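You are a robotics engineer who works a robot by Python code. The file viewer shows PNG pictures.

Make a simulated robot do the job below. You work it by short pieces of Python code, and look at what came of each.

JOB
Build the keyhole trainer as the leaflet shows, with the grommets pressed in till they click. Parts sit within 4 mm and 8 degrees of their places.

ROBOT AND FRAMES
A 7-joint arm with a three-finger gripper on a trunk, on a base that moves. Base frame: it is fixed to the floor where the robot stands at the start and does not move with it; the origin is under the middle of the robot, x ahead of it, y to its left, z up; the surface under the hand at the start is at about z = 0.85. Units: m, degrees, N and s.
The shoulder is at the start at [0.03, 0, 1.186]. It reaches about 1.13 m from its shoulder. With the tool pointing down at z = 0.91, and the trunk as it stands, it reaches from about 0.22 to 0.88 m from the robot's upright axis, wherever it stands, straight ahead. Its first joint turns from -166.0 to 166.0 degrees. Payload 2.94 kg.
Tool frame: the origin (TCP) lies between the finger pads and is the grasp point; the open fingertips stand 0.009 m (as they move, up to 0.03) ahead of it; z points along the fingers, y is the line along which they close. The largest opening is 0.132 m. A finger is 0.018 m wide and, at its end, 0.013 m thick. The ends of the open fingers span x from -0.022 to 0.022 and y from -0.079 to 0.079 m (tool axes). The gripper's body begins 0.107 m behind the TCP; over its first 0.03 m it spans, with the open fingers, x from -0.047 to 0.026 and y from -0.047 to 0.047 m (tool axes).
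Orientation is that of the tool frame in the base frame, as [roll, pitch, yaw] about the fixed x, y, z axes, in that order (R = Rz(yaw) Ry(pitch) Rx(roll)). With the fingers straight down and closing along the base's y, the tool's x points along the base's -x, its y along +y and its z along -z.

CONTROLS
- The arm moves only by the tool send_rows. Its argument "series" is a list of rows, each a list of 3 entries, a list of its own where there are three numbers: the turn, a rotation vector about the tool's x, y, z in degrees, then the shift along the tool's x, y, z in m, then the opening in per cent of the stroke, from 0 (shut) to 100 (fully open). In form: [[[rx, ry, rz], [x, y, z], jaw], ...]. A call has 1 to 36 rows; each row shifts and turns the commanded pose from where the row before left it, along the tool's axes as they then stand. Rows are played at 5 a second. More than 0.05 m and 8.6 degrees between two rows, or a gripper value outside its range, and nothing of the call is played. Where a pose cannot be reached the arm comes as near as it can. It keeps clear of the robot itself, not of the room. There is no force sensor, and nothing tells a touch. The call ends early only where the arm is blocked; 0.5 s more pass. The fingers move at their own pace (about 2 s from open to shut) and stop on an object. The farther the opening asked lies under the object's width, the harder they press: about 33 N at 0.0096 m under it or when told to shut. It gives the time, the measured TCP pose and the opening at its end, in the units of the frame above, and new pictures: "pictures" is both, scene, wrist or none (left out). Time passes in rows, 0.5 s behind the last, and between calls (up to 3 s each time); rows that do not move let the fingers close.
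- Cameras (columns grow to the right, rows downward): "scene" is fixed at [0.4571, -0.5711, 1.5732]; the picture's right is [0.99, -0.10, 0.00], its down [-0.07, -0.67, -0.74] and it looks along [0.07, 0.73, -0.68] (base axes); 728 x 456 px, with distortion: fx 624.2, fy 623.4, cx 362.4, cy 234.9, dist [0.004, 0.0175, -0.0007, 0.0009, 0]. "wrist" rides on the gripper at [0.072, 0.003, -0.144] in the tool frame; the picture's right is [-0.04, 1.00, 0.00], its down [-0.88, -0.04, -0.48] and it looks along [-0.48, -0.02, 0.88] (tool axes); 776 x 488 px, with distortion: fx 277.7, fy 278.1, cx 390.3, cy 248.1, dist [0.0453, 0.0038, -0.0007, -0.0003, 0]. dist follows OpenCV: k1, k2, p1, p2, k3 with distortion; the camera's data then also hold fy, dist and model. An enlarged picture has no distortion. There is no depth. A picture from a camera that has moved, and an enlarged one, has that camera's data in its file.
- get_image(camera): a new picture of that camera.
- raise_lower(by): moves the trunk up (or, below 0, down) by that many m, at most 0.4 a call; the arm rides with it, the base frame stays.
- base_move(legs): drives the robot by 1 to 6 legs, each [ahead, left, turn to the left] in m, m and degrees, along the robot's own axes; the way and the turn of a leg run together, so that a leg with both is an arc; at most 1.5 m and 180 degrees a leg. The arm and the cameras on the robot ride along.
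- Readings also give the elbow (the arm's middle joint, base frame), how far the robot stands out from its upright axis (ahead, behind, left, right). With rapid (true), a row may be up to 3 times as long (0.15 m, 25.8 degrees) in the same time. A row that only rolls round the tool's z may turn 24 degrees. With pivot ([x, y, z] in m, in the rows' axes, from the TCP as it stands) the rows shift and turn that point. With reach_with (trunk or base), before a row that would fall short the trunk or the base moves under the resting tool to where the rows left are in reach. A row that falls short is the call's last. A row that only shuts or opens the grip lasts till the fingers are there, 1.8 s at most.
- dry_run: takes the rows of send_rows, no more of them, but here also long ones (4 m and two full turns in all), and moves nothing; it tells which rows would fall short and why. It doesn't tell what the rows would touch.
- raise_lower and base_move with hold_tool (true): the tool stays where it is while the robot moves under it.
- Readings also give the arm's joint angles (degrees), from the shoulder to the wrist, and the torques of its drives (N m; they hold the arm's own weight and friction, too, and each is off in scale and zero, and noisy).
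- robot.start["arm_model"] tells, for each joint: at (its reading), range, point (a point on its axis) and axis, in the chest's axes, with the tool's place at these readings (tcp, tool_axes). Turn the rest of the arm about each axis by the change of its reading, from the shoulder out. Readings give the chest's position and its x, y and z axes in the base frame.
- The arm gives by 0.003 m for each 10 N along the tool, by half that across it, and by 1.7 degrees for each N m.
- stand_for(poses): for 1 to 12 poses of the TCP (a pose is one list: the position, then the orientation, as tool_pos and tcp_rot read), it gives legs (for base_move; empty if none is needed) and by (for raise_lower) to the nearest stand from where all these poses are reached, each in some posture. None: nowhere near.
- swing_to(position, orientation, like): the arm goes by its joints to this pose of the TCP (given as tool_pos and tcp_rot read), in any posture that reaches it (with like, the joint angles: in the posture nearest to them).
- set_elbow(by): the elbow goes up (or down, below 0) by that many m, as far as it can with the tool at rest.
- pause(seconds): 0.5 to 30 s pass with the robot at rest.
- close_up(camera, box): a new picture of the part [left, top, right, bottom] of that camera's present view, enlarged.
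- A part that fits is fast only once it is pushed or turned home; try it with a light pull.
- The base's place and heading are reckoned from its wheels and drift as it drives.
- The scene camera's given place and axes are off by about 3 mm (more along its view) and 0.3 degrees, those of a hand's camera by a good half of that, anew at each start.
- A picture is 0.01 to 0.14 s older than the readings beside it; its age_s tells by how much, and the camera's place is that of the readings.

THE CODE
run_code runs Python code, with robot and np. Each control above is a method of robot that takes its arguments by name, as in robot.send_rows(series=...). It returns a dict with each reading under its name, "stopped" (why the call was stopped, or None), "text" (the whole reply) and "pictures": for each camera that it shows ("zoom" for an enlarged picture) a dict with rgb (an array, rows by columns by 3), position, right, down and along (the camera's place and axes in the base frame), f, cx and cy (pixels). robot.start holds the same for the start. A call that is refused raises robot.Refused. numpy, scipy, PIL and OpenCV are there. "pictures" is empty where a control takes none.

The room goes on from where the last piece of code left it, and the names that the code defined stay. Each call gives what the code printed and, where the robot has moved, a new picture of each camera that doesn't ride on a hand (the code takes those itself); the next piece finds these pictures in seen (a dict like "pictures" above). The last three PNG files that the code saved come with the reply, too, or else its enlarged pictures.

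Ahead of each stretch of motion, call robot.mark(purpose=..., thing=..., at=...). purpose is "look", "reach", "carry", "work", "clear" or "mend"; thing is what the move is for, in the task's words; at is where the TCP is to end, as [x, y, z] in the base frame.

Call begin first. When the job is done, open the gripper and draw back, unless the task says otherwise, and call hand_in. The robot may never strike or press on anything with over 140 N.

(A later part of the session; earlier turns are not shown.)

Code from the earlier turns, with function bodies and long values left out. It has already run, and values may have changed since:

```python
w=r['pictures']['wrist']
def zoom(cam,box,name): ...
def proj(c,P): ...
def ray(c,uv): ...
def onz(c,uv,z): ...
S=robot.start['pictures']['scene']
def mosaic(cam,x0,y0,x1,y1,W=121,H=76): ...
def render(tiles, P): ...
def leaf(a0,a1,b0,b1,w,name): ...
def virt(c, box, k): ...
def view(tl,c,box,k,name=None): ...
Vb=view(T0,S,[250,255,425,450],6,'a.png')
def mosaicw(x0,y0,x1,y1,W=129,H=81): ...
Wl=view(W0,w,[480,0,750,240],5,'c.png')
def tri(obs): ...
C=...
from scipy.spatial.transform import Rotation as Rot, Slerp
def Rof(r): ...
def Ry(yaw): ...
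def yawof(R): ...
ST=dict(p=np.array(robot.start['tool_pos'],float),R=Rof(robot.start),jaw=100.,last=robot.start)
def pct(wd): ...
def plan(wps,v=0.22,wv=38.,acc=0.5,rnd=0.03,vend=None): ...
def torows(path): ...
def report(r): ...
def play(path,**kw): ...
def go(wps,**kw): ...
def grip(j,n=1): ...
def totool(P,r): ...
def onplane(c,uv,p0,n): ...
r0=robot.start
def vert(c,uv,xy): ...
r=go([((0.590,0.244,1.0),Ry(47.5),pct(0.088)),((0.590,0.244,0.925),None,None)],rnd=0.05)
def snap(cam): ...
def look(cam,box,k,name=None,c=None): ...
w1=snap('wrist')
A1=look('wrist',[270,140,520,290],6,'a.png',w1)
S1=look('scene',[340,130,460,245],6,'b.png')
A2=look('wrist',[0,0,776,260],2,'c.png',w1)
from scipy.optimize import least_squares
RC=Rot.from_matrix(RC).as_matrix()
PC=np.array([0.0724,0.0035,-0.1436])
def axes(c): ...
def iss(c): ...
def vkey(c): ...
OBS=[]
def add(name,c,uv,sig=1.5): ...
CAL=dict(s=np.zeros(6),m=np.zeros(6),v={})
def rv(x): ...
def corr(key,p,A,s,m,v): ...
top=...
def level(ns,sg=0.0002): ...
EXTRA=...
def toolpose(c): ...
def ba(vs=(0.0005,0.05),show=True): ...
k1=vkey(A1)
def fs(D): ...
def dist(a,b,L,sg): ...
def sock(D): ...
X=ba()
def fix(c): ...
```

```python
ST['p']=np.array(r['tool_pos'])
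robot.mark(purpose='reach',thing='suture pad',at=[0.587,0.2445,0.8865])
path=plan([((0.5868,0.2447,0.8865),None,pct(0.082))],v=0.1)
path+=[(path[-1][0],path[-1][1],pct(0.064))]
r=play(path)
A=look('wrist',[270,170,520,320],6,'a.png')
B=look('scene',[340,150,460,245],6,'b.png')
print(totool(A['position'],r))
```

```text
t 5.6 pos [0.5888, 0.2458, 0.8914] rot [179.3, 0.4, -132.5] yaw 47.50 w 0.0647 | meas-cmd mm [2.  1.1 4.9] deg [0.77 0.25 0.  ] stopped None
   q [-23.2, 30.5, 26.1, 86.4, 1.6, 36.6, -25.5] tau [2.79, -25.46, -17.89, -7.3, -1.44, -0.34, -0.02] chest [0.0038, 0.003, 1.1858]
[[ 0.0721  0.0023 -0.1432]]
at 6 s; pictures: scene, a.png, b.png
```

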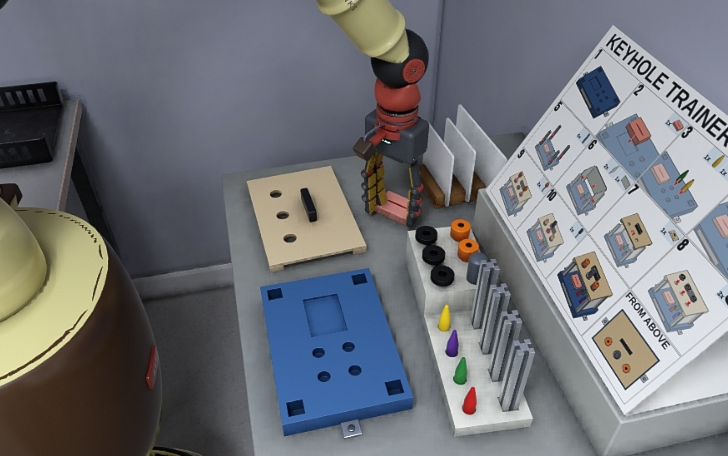

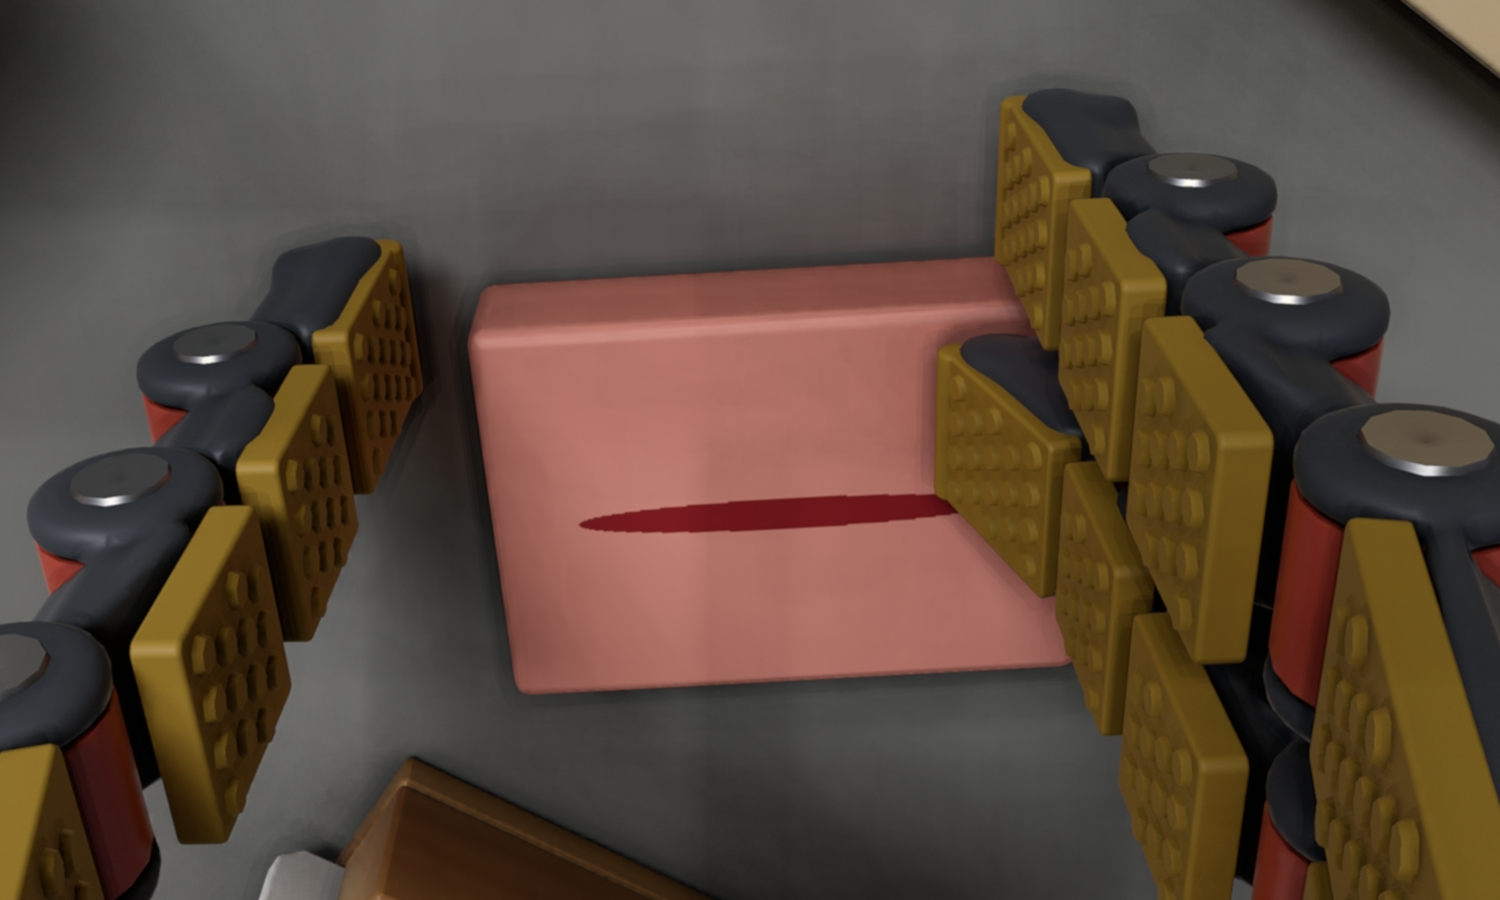

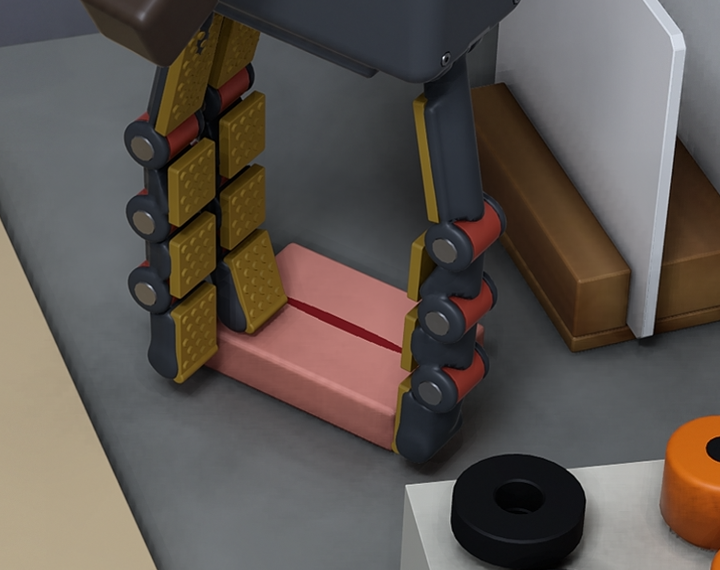

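```python
fA,fB=fix(A),fix(B)
for n,a,b in [('f1tip',(1003,103),(180,382)),('f1tip2',(997,258),(217,350)),('f2tip',(940,352),(252,333)),('f2tipb',(936,495),(287,302)),('thd',(215,342),(430,392)),('f1d',(1192,169),(145,293)),('f1d2',(1288,279),(144,218)),('f1d3',(1427,440),(142,147))]:
    P,e=tri([(fA,a),(fB,b)]); print(n,P,totool(P,r)[0],e)
print(onz(fA,[(470,345),(519,690),(580,524)],0.8656))
print(onz(fB,[(291,243)],0.8656))
print(onz(fix(A1),[(445,209),(488,558),(543,389),(1006,180),(993,540)],0.8656))
print(r['text'])
```

```text
f1tip [0.5507 0.2507 0.8642] [0.0223 0.0311 0.0274] [0.9, 0.9]
f1tip2 [0.5625 0.2629 0.8652] [0.0053 0.0306 0.0266] [0.5, 0.5]
f2tip [0.5733 0.2652 0.869 ] [-0.0036  0.0243  0.0227] [0.7, 0.7]
f2tipb [0.5853 0.278  0.8694] [-0.0212  0.0241  0.0224] [0.7, 0.7]
thd [0.6153 0.2065 0.8925] [ 0.0111 -0.046  -0.0017] [0.2, 0.2]
f1d [0.5409 0.2573 0.8931] [ 0.0239  0.0431 -0.0013] [0.6, 0.6]
f1d2 [0.5404 0.256  0.9214] [ 0.0249  0.0429 -0.0297] [0.5, 0.5]
f1d3 [0.5401 0.257  0.9456] [ 0.0243  0.0441 -0.0539] [0.5, 0.5]
[[0.6108 0.2293 0.8656]
 [0.642  0.2644 0.8656]
 [0.6191 0.2535 0.8656]]
[[0.59   0.3101 0.8656]]
[[0.5964 0.2041 0.8656]
 [0.6284 0.2393 0.8656]
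 [0.6051 0.2283 0.8656]
 [0.5451 0.2502 0.8656]
 [0.5777 0.2859 0.8656]]
t: 5.6
tool_pos: [0.5888, 0.2458, 0.8914]
tcp_rot: [179.3, 0.4, -132.5]
gripper_width: 0.0647
joint angles: [-23.2, 30.5, 26.1, 86.4, 1.6, 36.6, -25.5]
joint torques: [2.79, -25.46, -17.89, -7.3, -1.44, -0.34, -0.02]
elbow: [0.3271, 0.1273, 1.4669]
joints allow a turn about the tool's z of: [190.0, -140.0]
trunk travel left (down, up): [-0.25, 0.29]
robot x, y, heading: [0.0011, 0.0005, 0.2]
stands out: [0.654, 0.27, 0.3, 0.27]
chest position: [0.0038, 0.003, 1.1858]
chest axes: [[1.0, 0.0001, -0.0038], [-0.0001, 1.0, -0.0028], [0.0038, 0.0028, 1.0]]
at 6 s; pictures: none, as the robot has not moved
```

```python
robot.mark(purpose='mend',thing='suture pad',at=[0.601,0.270,0.905])
r=go([((0.5868,0.2447,0.912),None,None,0.08),((0.6005,0.2695,0.912),Ry(48.3),pct(0.090),0.08),((0.6005,0.2695,0.905),None,None,0.08)],rnd=0.012)
A=look('wrist',[270,150,520,300],6,'a.png')
B=look('scene',[340,140,460,240],6,'b.png')
print(totool(A['position'],r), toolpose(A)[0])
```

```text
t 7.0 pos [0.6011, 0.2685, 0.9053] rot [179.9, -0.3, -131.8] yaw 48.20 w 0.0899 | meas-cmd mm [ 0.6 -1.   0.3] deg [-0.16  0.27 -0.1 ] stopped None
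   q [-25.1, 31.8, 24.5, 83.6, 0.0, 40.1, -23.1] tau [0.81, -32.77, -23.35, -10.3, -0.55, -0.19, -0.09] chest [0.0057, 0.0036, 1.1854]
[[ 0.0724  0.0028 -0.1425]] [0.6014 0.2681 0.9042]
at 7 s; pictures: scene, a.png, b.png
```

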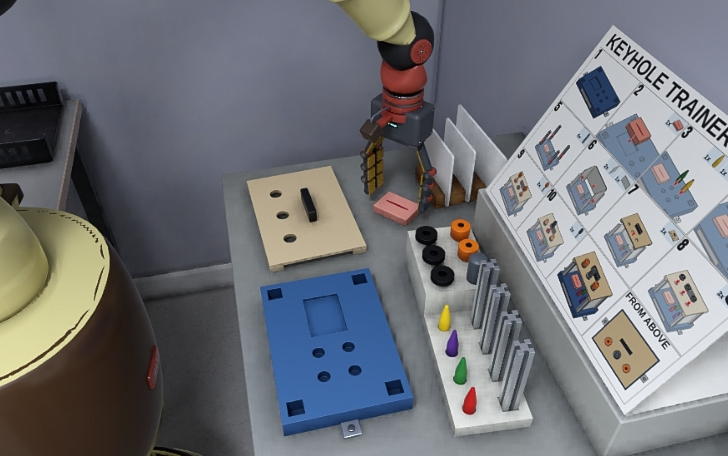

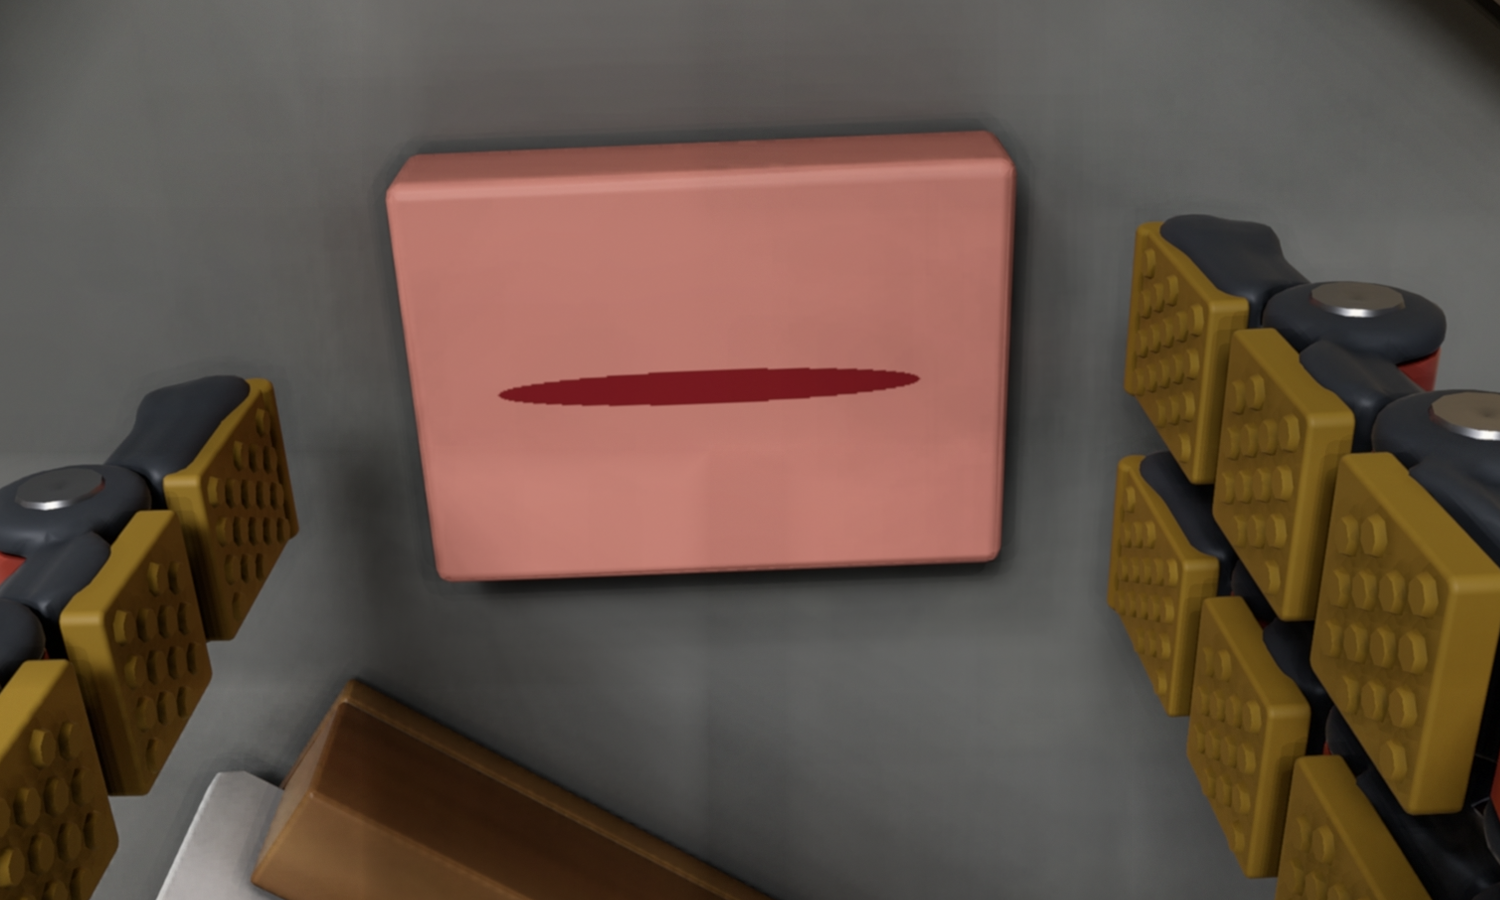

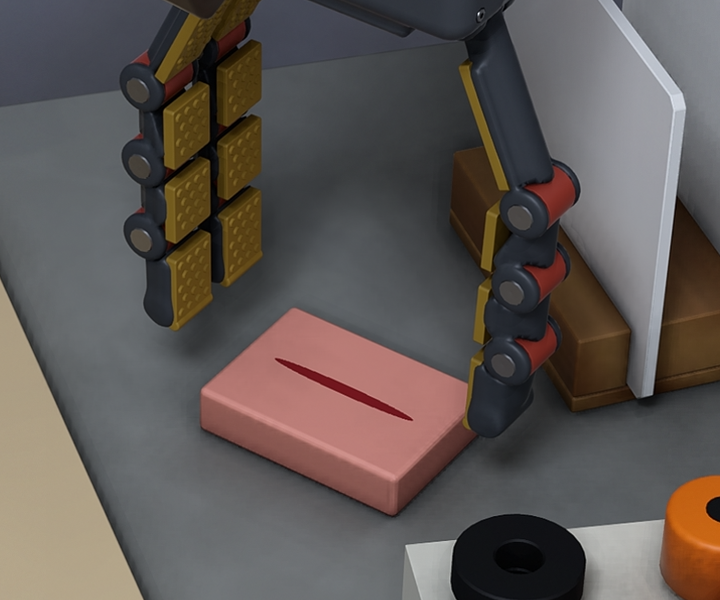

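```python
fA,fB=fix(A),fix(B)
sr=tri([(fA,(499,395)),(fB,(413,420))]); sl_=tri([(fA,(920,378)),(fB,(275,359))]); print(sr,sl_)
pcn=(sr[0]+sl_[0])/2; print(pcn, np.degrees(np.arctan2(*( (sl_[0]-sr[0])[:2]*[-1,1]))))
print(tri([(fA,(1139,229)),(fB,(176,329))]), onz(fA,[(499,395),(920,378)],0.8656).mean(0))
add('slitR2',A,(499,395),2); add('slitR2',B,(413,420),2); add('slitL2',A,(920,378),2); add('slitL2',B,(275,359),2)
add('wood',A,(348,700),2.5); add('wood',B,(577,355),2.5); add('wood',A1,(463,824),2.5); add('wood',S1,(577,415),2.5)
robot.mark(purpose='reach',thing='suture pad',at=[pcn[0],pcn[1],0.8835])
r=go([((pcn[0],pcn[1],0.8835),None,pct(0.080))],v=0.06)
A=look('wrist',[270,150,520,300],6,'a.png')
B=look('scene',[340,140,460,240],6,'b.png')
print(toolpose(A)[0])
```

```text
(array([0.6183, 0.2508, 0.8665]), [0.1, 0.1]) (array([0.5819, 0.2835, 0.8661]), [0.2, 0.2])
[0.6001 0.2672 0.8663] 48.10083613789457
(array([0.5524, 0.2813, 0.8817]), [0.6, 0.6]) [0.6005 0.2673 0.8656]
t 7.9 pos [0.6009, 0.266, 0.8845] rot [179.9, -0.4, -131.9] yaw 48.10 w 0.08 | meas-cmd mm [ 0.8 -1.2  1. ] deg [-0.23  0.34 -0.2 ] stopped None
   q [-25.0, 33.3, 25.2, 83.0, 0.0, 38.4, -23.3] tau [-0.12, -33.2, -23.88, -10.8, -0.72, -0.13, -0.01] chest [0.0056, 0.0034, 1.1854]
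[0.6006 0.2658 0.8846]
at 8 s; pictures: scene, a.png, b.png
```

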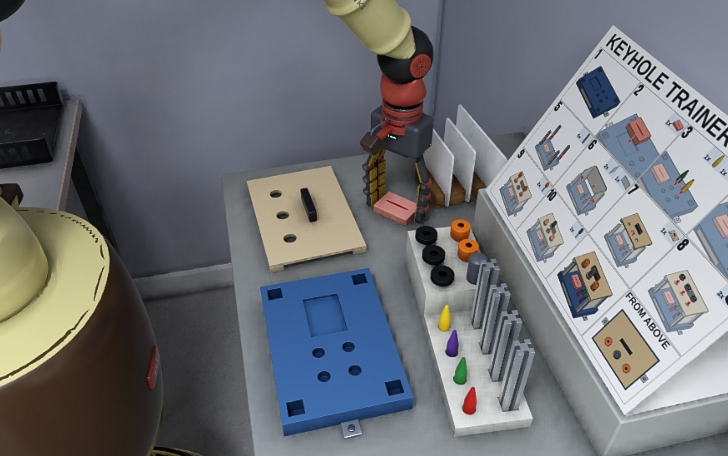

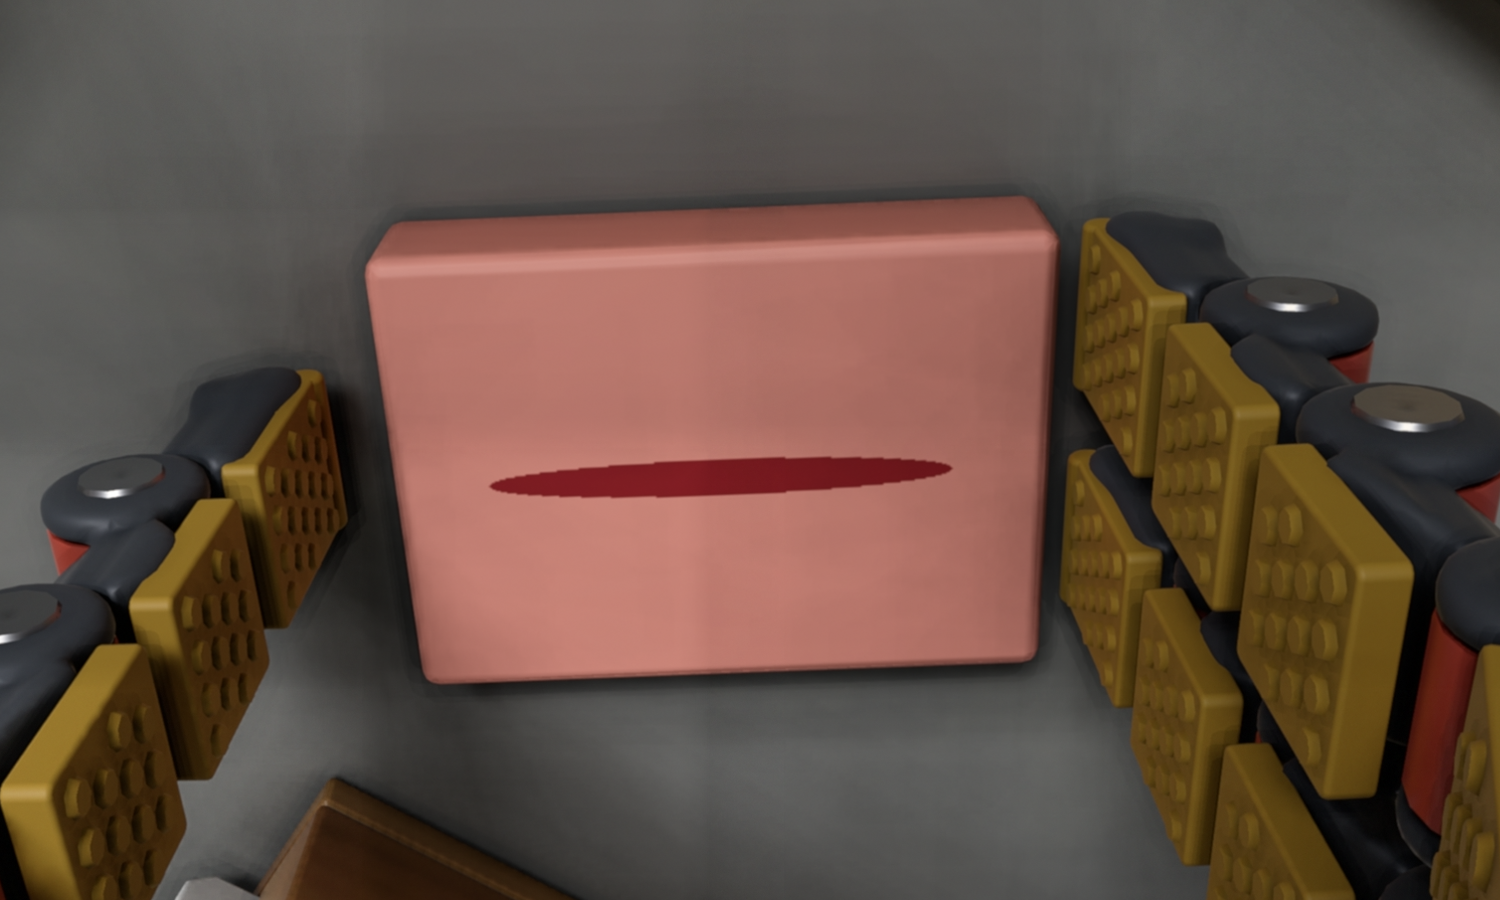

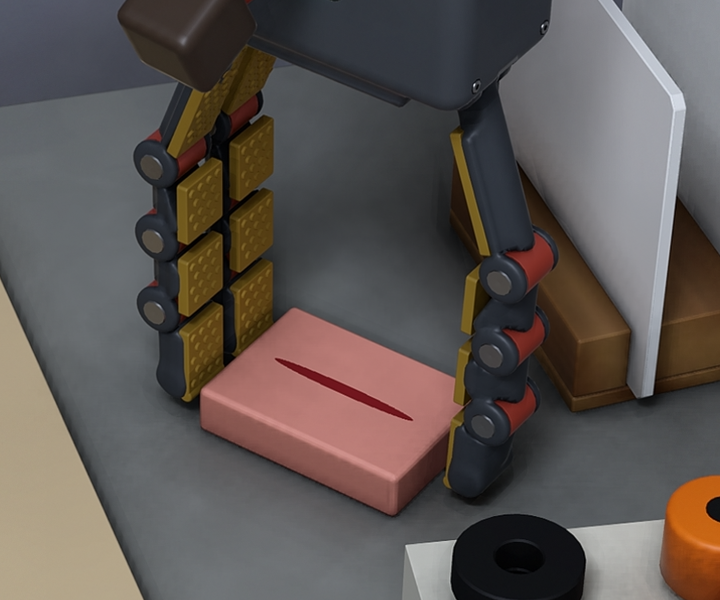

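```python
fA,fB=fix(A),fix(B)
def tt(P,c): 
    p,R=toolpose(c); v=CAL['v'].get(vkey(c),np.zeros(6)); return (np.atleast_2d(P)-p-v[:3])@(rv(v[3:])@R)
for n,a,b in [('f1tip',(1087,224),(188,401)),('thd',(120,477),(484,426)),('f1d',(1292,293),(154,312)),('slitR',(490,486),(413,420)),('slitL',(952,468),(275,359))]:
    P,e=tri([(fA,a),(fB,b)]); print(n,P,tt(P,A)[0],e)
add('slitR2',A,(490,486),2); add('slitL2',A,(952,468),2); add('wood',A,(326,807),2.5)
X=ba()
```

```text
f1tip [0.5553 0.2764 0.8579] [0.0221 0.0406 0.027 ] [0.4, 0.4]
thd [0.6334 0.2222 0.8872] [ 0.0107 -0.0536 -0.0027] [0.2, 0.2]
f1d [0.5456 0.2832 0.8871] [ 0.0236  0.0526 -0.0021] [0.1, 0.1]
slitR [0.6185 0.2513 0.8662] [-0.0012 -0.0232  0.0183] [0.2, 0.2]
slitL [0.5821 0.2845 0.8652] [-0.0017  0.0261  0.0195] [0.2, 0.2]
cost 118.8 rms 1.13 scene [ 3.19 -2.5   2.27 -0.1   0.4   0.14] +- [1.75 1.31 1.86 0.08 0.1  0.12]
mount [ 0.34  1.06  0.8   0.03 -0.01 -0.06] +- [0.56 0.65 1.59 0.08 0.11 0.12]
 view [0.4276 0.0175 1.2472] [-0.54  0.2  -0.47  0.02  0.01  0.02]
 view [0.5378 0.1926 1.0725] [ 0.42 -0.22  0.13 -0.01 -0.02 -0.02]
 view [0.5514 0.2168 1.0482] [ 0.03  0.25  0.36  0.   -0.   -0.  ]
 view [0.5508 0.2144 1.0287] [ 0.01 -0.16 -0.08 -0.   -0.    0.  ]
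  out wood S [-5.6 10.5]
  out wood S [-5.6 10.5]
at 8 s; pictures: none, as the robot has not moved
```

```python
OBS[:]=[o for o in OBS if not(o[0]=='wood' and o[1]=='S')]
p=ST['p']+ST['R']@np.array([-0.0014,0.0018,0.002])
r=play([(p,ST['R'],ST['jaw']),(p,ST['R'],pct(0.0655))])
A=look('wrist',[270,150,520,300],6,'a.png')
B=look('scene',[340,140,460,240],6,'b.png')
print(toolpose(A)[0])
```

```text
t 8.8 pos [0.5993, 0.2699, 0.8822] rot [-179.7, -0.1, -131.8] yaw 48.20 w 0.0702 | meas-cmd mm [-0.4  0.5  0.7] deg [-0.27 -0.16 -0.1 ] stopped None
   q [-25.3, 33.3, 25.4, 83.1, -0.4, 37.8, -22.6] tau [0.95, -32.09, -23.24, -10.22, -0.74, -0.32, 0.06] chest [0.0054, 0.0034, 1.1854]
[0.6023 0.2694 0.8824]
at 9 s; pictures: scene, a.png, b.png
```

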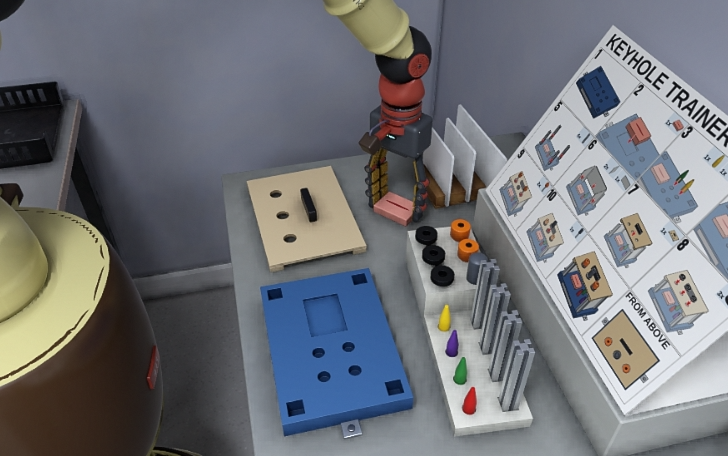

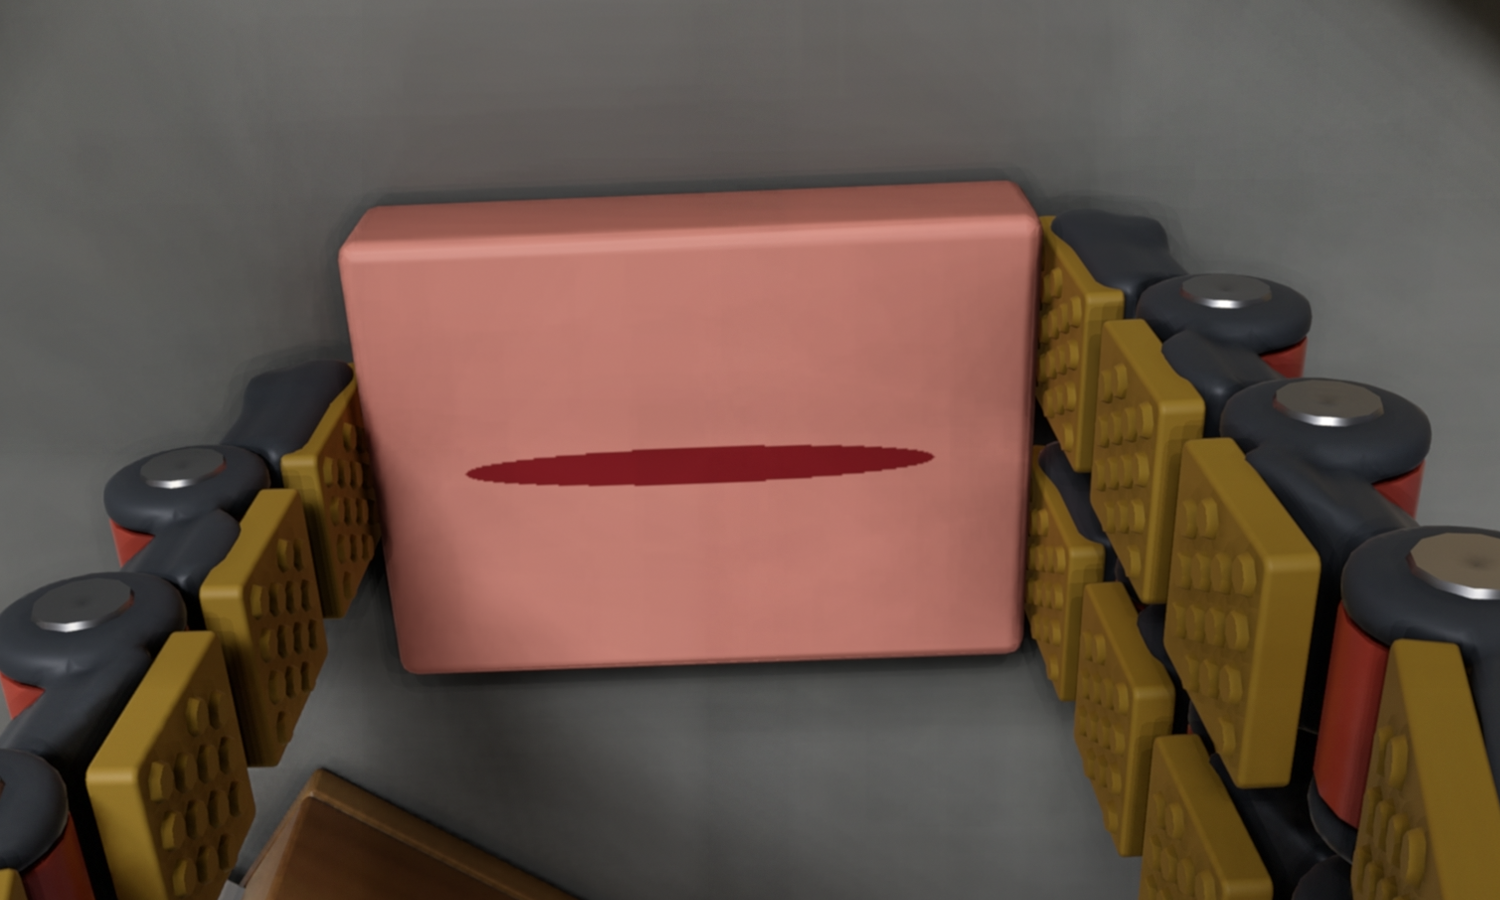

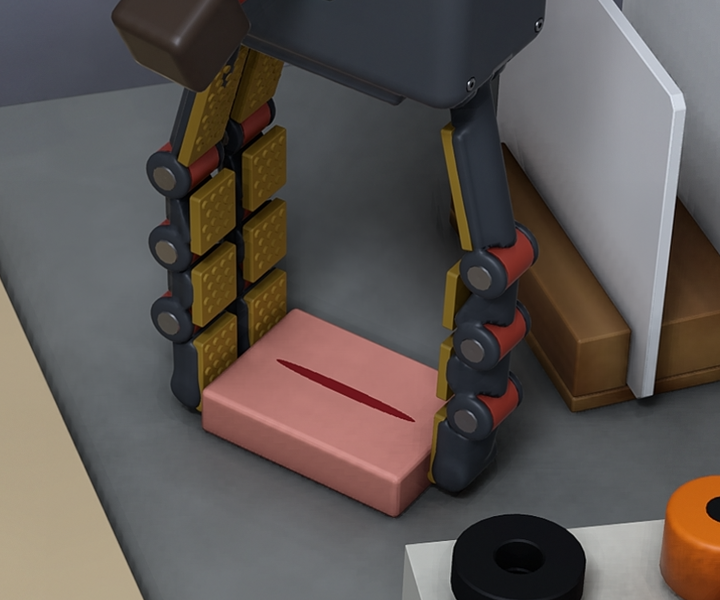

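```python
add('wood',A,(316,797),3)
X=ba(show=False)
rc=np.mean([X[k] for k in('rFL','rBL','rBR','rFR')],0)
d=(X['FL']-X['FR'])+(X['BL']-X['BR']); d2=(X['BL']-X['FL'])+(X['BR']-X['FR'])
PY=np.degrees(np.arctan2(-d[0],d[1])); print(rc,PY,np.degrees(np.arctan2(d2[1],d2[0])))
fA,fB=fix(A),fix(B)
a=tt(tri([(fA,(466,474)),(fB,(415,421))])[0],A)[0]; b=tt(tri([(fA,(934,457)),(fB,(276,360))])[0],A)[0]; print(a,b,(a+b)/2)
off=(a+b)/2
tgt=rc-Ry(PY)@np.r_[off[:2],0]; tgt[2]=0.916
robot.mark(purpose='carry',thing='suture pad',at=tgt.tolist())
r=go([((0.598,0.268,0.95),None,None),((0.50,0.14,0.965),Ry(25),None),((tgt[0],tgt[1],0.955),Ry(PY),None),(tgt,None,None,0.12)],rnd=0.04)
A=look('wrist',[270,150,520,300],6,'a.png')
B=look('scene',[280,250,380,345],6,'b.png')
A2=look('wrist',[0,0,776,400],2,'c.png')
print(toolpose(A)[0])
```

```text
[0.4587 0.0179 0.8787] 7.808837491349593 7.820339995062452
[ 0.0019 -0.0247  0.0155] [0.0018 0.0243 0.0159] [ 0.0019 -0.0002  0.0157]
t 11.7 pos [0.4601, 0.0196, 0.9159] rot [179.9, 0.0, -172.0] yaw 8.00 w 0.0702 | meas-cmd mm [-0.4  1.2 -0.1] deg [0.1  0.01 0.19] stopped None
   q [-2.4, 8.0, 34.8, 112.0, 0.3, 25.0, -5.9] tau [1.24, -21.84, -19.73, -8.27, -0.52, -0.15, -0.07] chest [0.0048, 0.0005, 1.1855]
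[0.4596 0.0181 0.916 ]
at 12 s; pictures: scene, a.png, b.png, c.png
```

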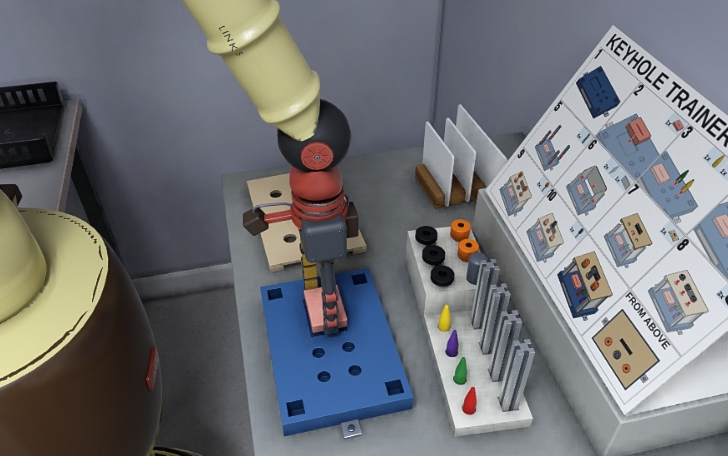

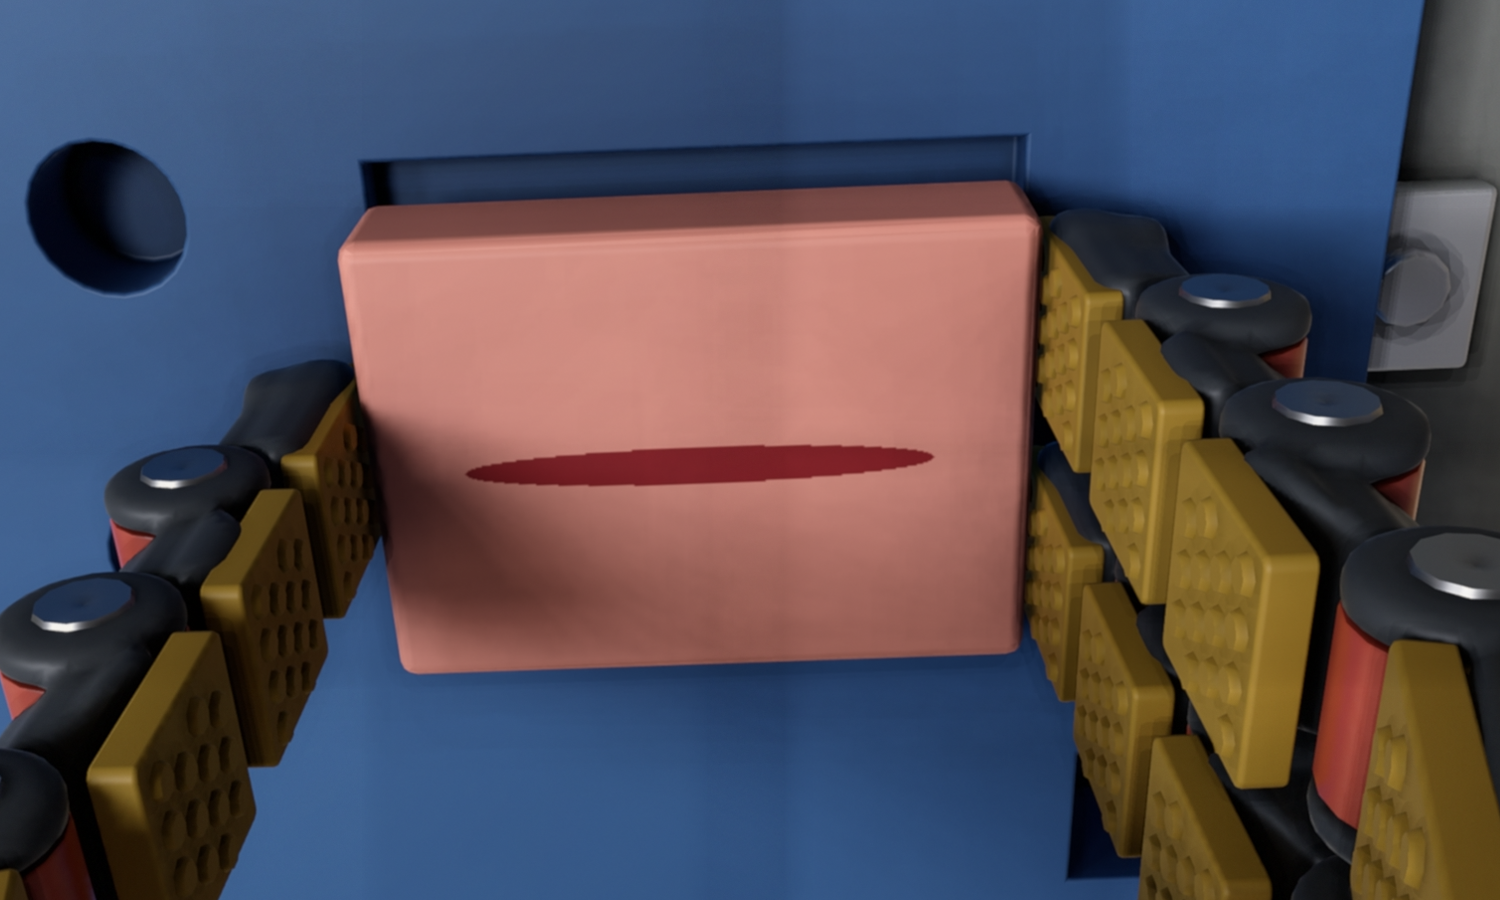

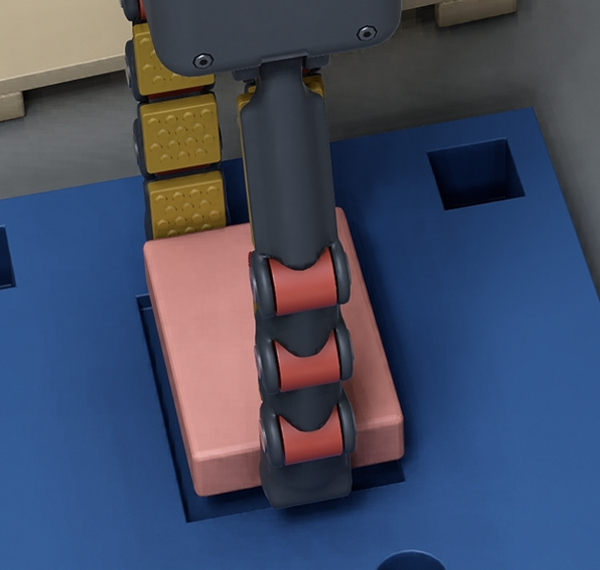

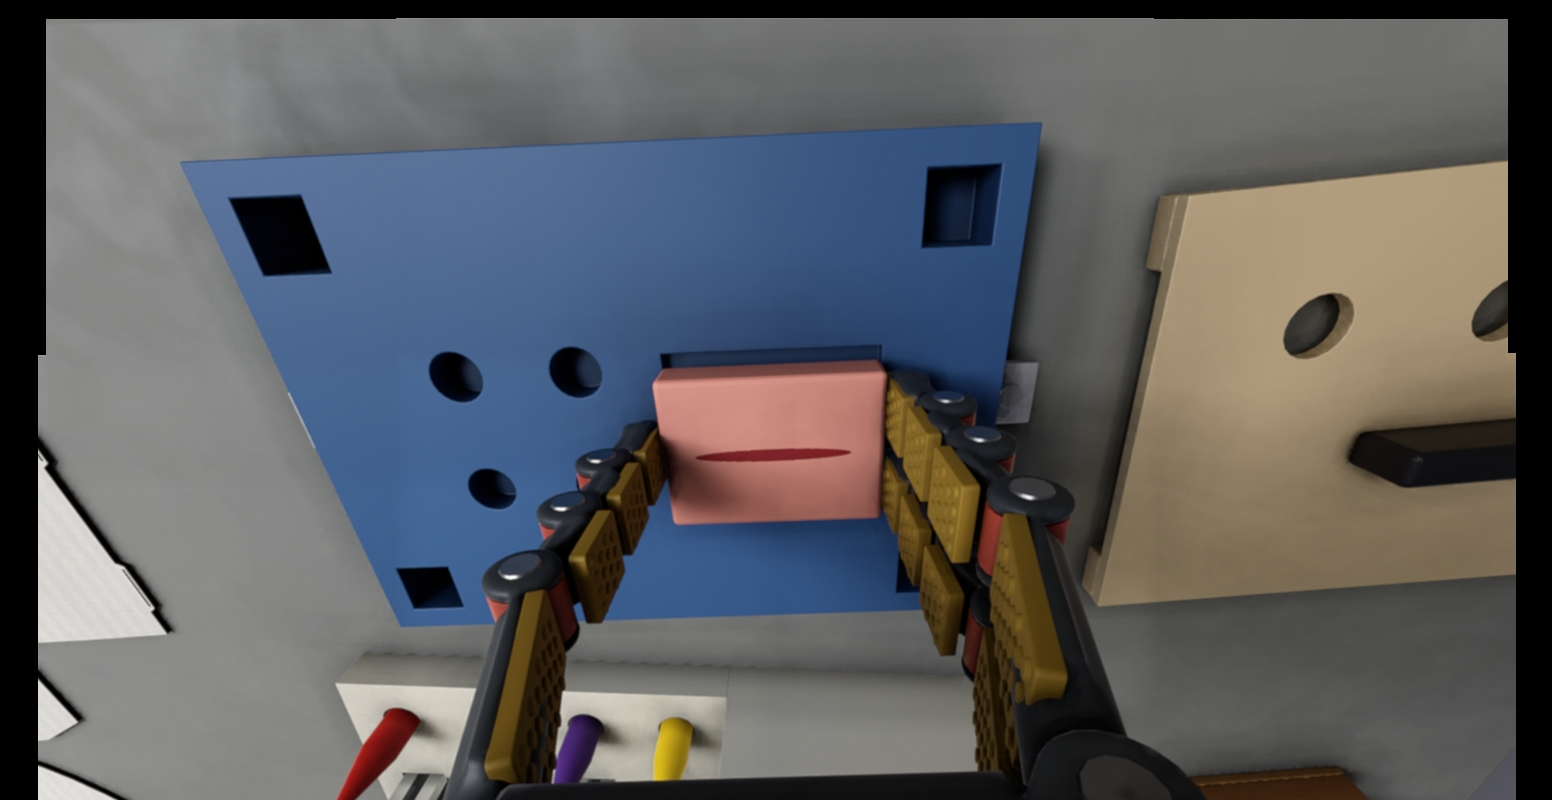

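```python
for n,a in [('FR',(181,162)),('FL',(1041,123)),('BR',(400,626)),('sFL_fl',(1001,164)),('sFL_br',(922,247)),('sFR_fl',(301,195)),('sFR_br',(264,275)),('sBR_fl',(448,567)),('sBR_br',(414,608)),
            ('hFR',(456,377)),('hBR',(492,488.5)),('lFR',(1188,195)),('lBR',(1098,605)),('lh1',(1318.5,325))]: add(n,A2,a,0.9)
for n,a in [('rFR',(358,160)),('rFL',(1029,133)),('hFL',(106.5,217.5)),('sBL_br',(1066,879))]: add(n,A,a,2)
add('padR',A,(466,474),2)
X=ba(vs=(0.001,0.08))
def plateframe(X):
    O=np.mean([X[k] for k in('FL','BL','BR','FR')]+[X['s'+k+e] for k in('FL','BL','BR','FR') for e in('_fl','_br')],0)
    d=(X['FL']-X['FR'])+(X['BL']-X['BR']); return O,np.degrees(np.arctan2(-d[0],d[1]))
PO,PY=plateframe(X); print(PO,PY)
def Rz(a): return Rot.from_euler('z',a,degrees=True).as_matrix()
def toP(P): return (np.array(P)-PO)@Rz(PY)
def frP(P): return np.array(P)@Rz(PY).T+PO
for k in top: print(k,np.round(toP(X[k])*1000,1))
fA,fB=fix(A),fix(B)
print('pad corners')
for a,b in (((343,253),(192,457)),((1037,218),(146,243))):
    P,e=tri([(fA,a),(fB,b)]); print(np.round(toP(P)*1000,1),e)
print(np.round(toP(onz(fA,[(466,474),(934,457)],P[2]+0.0004))*1000,1))
```

```text
cost 34.1 rms 0.29 scene [ 1.01 -2.56  1.26 -0.    0.3   0.08] +- [1.81 1.35 1.89 0.08 0.1  0.12]
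mount [-0.02  1.66  0.47 -0.01 -0.01 -0.02] +- [0.57 0.66 1.59 0.08 0.1  0.12]
 view [0.4276 0.0175 1.2472] [-1.27  0.45 -0.77  0.02 -0.    0.01]
 view [0.5378 0.1926 1.0725] [ 0.55 -0.1   0.04 -0.02 -0.03 -0.04]
 view [0.5514 0.2168 1.0482] [-0.12  0.22  0.5   0.   -0.   -0.  ]
 view [0.5508 0.2144 1.0287] [-0.02 -0.09 -0.31 -0.    0.    0.  ]
 view [0.551  0.2184 1.0261] [-0.3  -1.04 -0.53 -0.    0.   -0.01]
 view [0.3877 0.0111 1.0597] [1.04 0.84 0.93 0.   0.01 0.04]
[ 0.464  -0.0241  0.8783] 7.706572523726935
FL [-84.7 119.8  -0. ]
BL [ 84.8 119.7  -0. ]
BR [  84.7 -119.6    0. ]
FR [ -84.6 -119.7   -0. ]
sFL_fl [-75.5 110.4   0. ]
sFL_br [-54.7  89.6  -0. ]
sBL_fl [ 54.6 110.5  -0. ]
sBL_br [75.3 89.5  0. ]
sBR_fl [ 54.7 -89.5   0. ]
sBR_br [  75.4 -110.5   -0. ]
sFR_fl [-75.5 -89.5   0.1]
sFR_br [ -54.5 -110.7   -0. ]
rFL [-26.2  79.4  -0. ]
rBL [26.1 78.9  0. ]
rBR [26.1  6.9  0. ]
rFR [-26.1   6.7   0.1]
hFL [-21. -22.   0.]
hBL [ 21.  -21.9   0. ]
hBR [ 21. -62.   0.]
hFR [-21. -62.   0.]
pad corners
[-22.8   8.6  21.4] [0.6, 0.6]
[-22.8  77.1  20.8] [0.1, 0.1]
[[ 2.1 18.1 21.2]
 [ 2.1 67.4 21.2]]
at 12 s; pictures: none, as the robot has not moved
```

```python
p=ST['p']+Rz(PY)@np.array([-0.002,0.0002,0])
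robot.mark(purpose='carry',thing='suture pad',at=(p-[0,0,0.0097]).tolist())
r=go([(p-[0,0,0.003],None,None),(p-[0,0,0.0097],None,None)],v=0.02,rnd=0.002)
A=look('wrist',[270,150,520,300],6,'a.png')
B=look('scene',[280,250,380,345],6,'b.png')
print(toolpose(A)[0])
```

```text
t 12.5 pos [0.4584, 0.0182, 0.9069] rot [179.9, -0.3, -172.2] yaw 7.80 w 0.0702 | meas-cmd mm [-0.1 -0.2  0.6] deg [ 0.06  0.31 -0.01] stopped None
   q [-2.3, 8.8, 35.5, 111.8, 0.4, 23.9, -6.0] tau [0.74, -22.25, -19.98, -7.97, -0.74, -0.21, 0.02] chest [0.0051, 0.0005, 1.1854]
[0.4589 0.0178 0.9068]
at 13 s; pictures: scene, a.png, b.png
```

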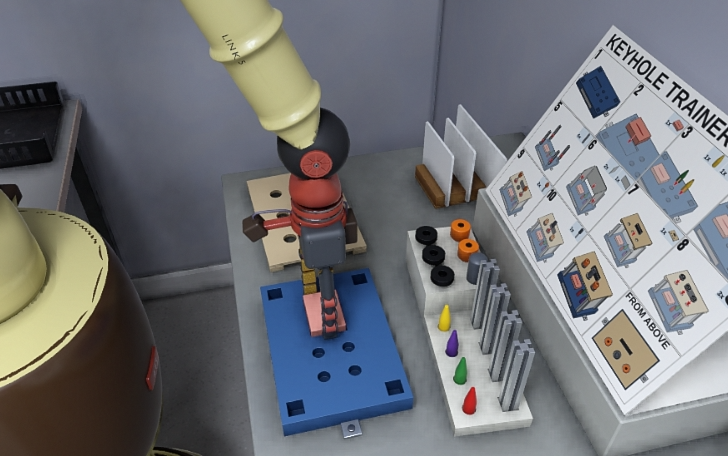

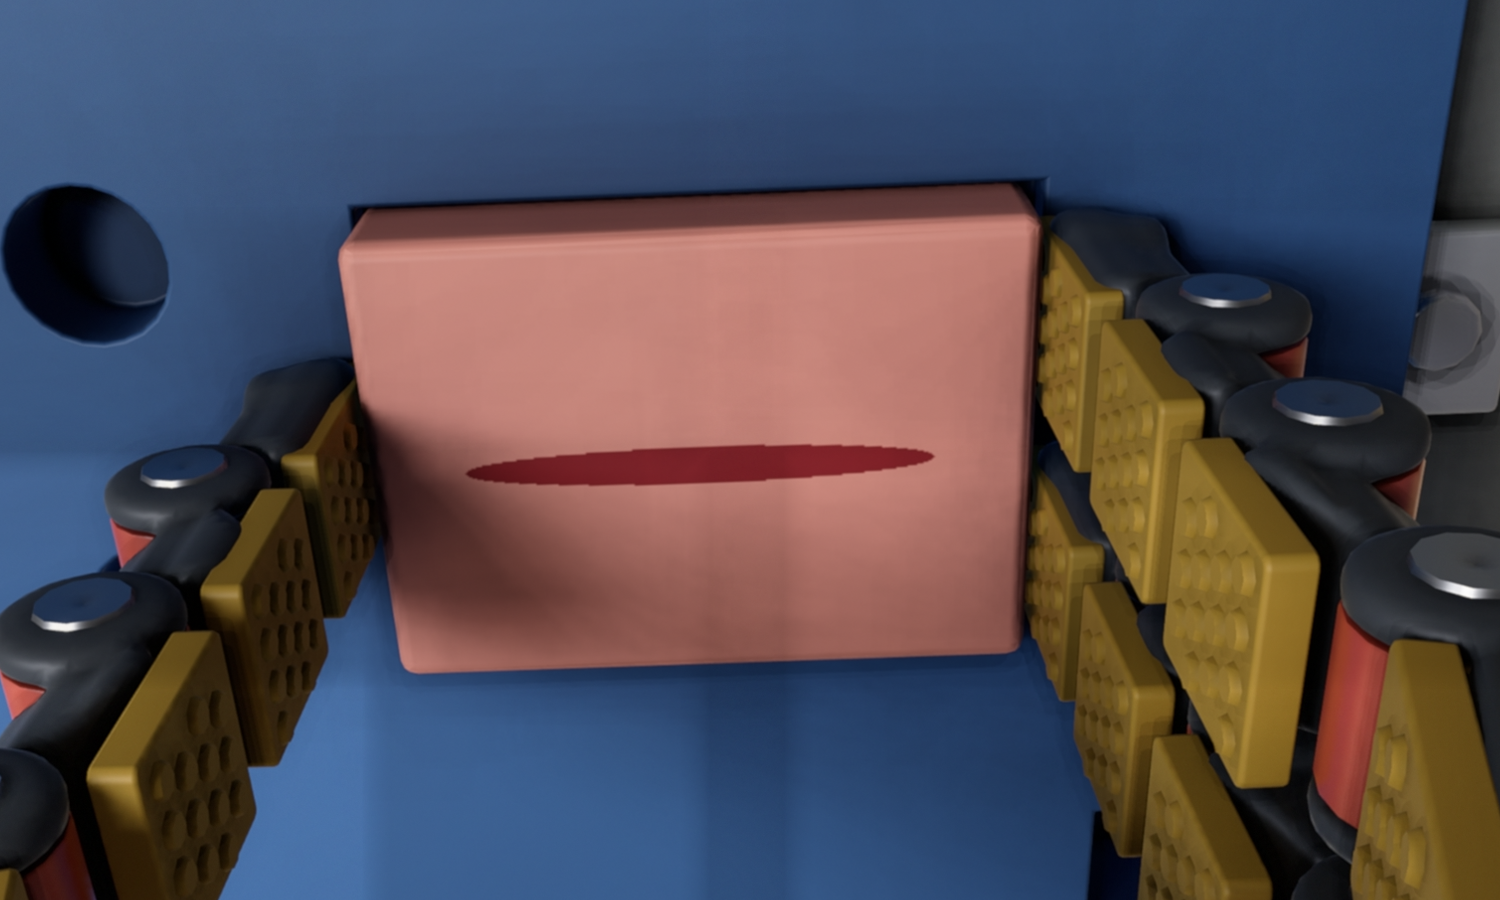

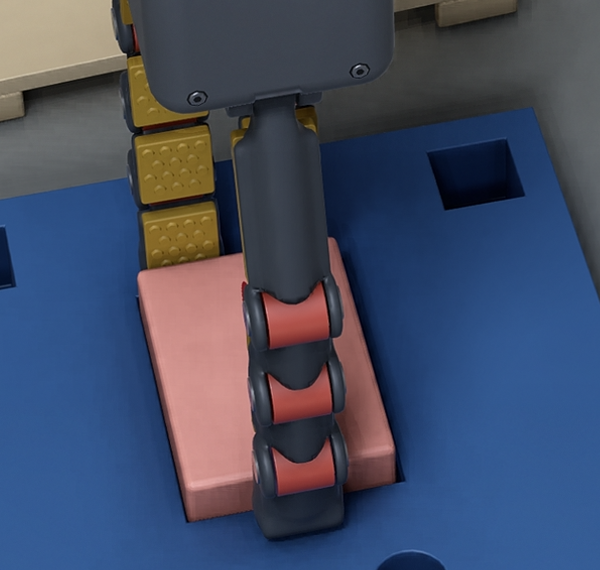

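```python
for n,a in [('rFR',(348,206)),('rFL',(1048,177)),('hFL',(85.5,264.5))]: add(n,A,a,2)
def exact(path):
    return path
def gripto(wd):
    j=pct(wd); r=robot.send_rows(series=[[[0,0,0],[0,0,0],j]]); ST['jaw']=j; ST['last']=r; report(r); return r
def torows(path):
    p,R=ST['p'],ST['R']; rows=[]
    for q,Q,j in path:
        rows.append([[round(float(x),5)+0. for x in Rot.from_matrix(R.T@Q).as_rotvec(degrees=True)],[round(float(x),7)+0. for x in R.T@(q-p)],float(j)]); p,R=q,Q
    return rows
def hold(wd,n=1): return [(ST['p'],ST['R'],pct(wd))]*n
p0=ST['p'].copy(); g=X['grn']; print(g,X['yel'],X['red'],X['pur'],X['rkFM2'])
robot.mark(purpose='clear',thing='suture pad',at=(p0+[0,0,0.03]).tolist())
r=gripto(0.079)
robot.mark(purpose='reach',thing='green peg',at=[g[0],g[1],0.925])
r=go([(p0+[0,0,0.03],None,None),((p0[0]+0.02,p0[1]-0.015,0.975),None,pct(0.027)),((g[0],g[1],0.975),Ry(5),None),((g[0],g[1],0.925),None,None,0.12)],rnd=0.03)
A=look('wrist',[300,150,480,300],6,'a.png')
B=look('scene',[420,290,510,410],6,'b.png')
B2=look('scene',[280,270,380,345],6,'c.png')
print(toolpose(A)[0])
```

```text
[ 0.6316 -0.1052  0.9154] [ 0.6277 -0.0154  0.9152] [ 0.6332 -0.1502  0.9156] [ 0.6296 -0.0602  0.9153] [0.603  0.0085 0.8703]
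t 13.5 pos [0.4585, 0.0182, 0.9073] rot [-179.9, 0.0, -171.9] yaw 8.10 w 0.0782 | meas-cmd mm [-0.  -0.2  1. ] deg [-0.1  -0.01  0.29] stopped None
   q [-2.4, 8.7, 35.6, 111.9, 0.1, 23.6, -5.7] tau [0.85, -21.22, -19.41, -8.19, -0.63, -0.12, 0.0] chest [0.0048, 0.0005, 1.1855]
t 16.6 pos [0.633, -0.1046, 0.9243] rot [-179.9, -0.2, -175.0] yaw 5.00 w 0.0262 | meas-cmd mm [ 1.4  0.6 -0.7] deg [-0.12  0.19  0.  ] stopped None
   q [9.9, 27.3, 26.3, 86.3, -0.2, 39.9, -14.8] tau [0.55, -30.79, -23.3, -11.44, -0.71, -0.28, 0.09] chest [0.0067, 0.0011, 1.1845]
[ 0.632  -0.104   0.9244]
at 17 s; pictures: scene, a.png, b.png, c.png
```

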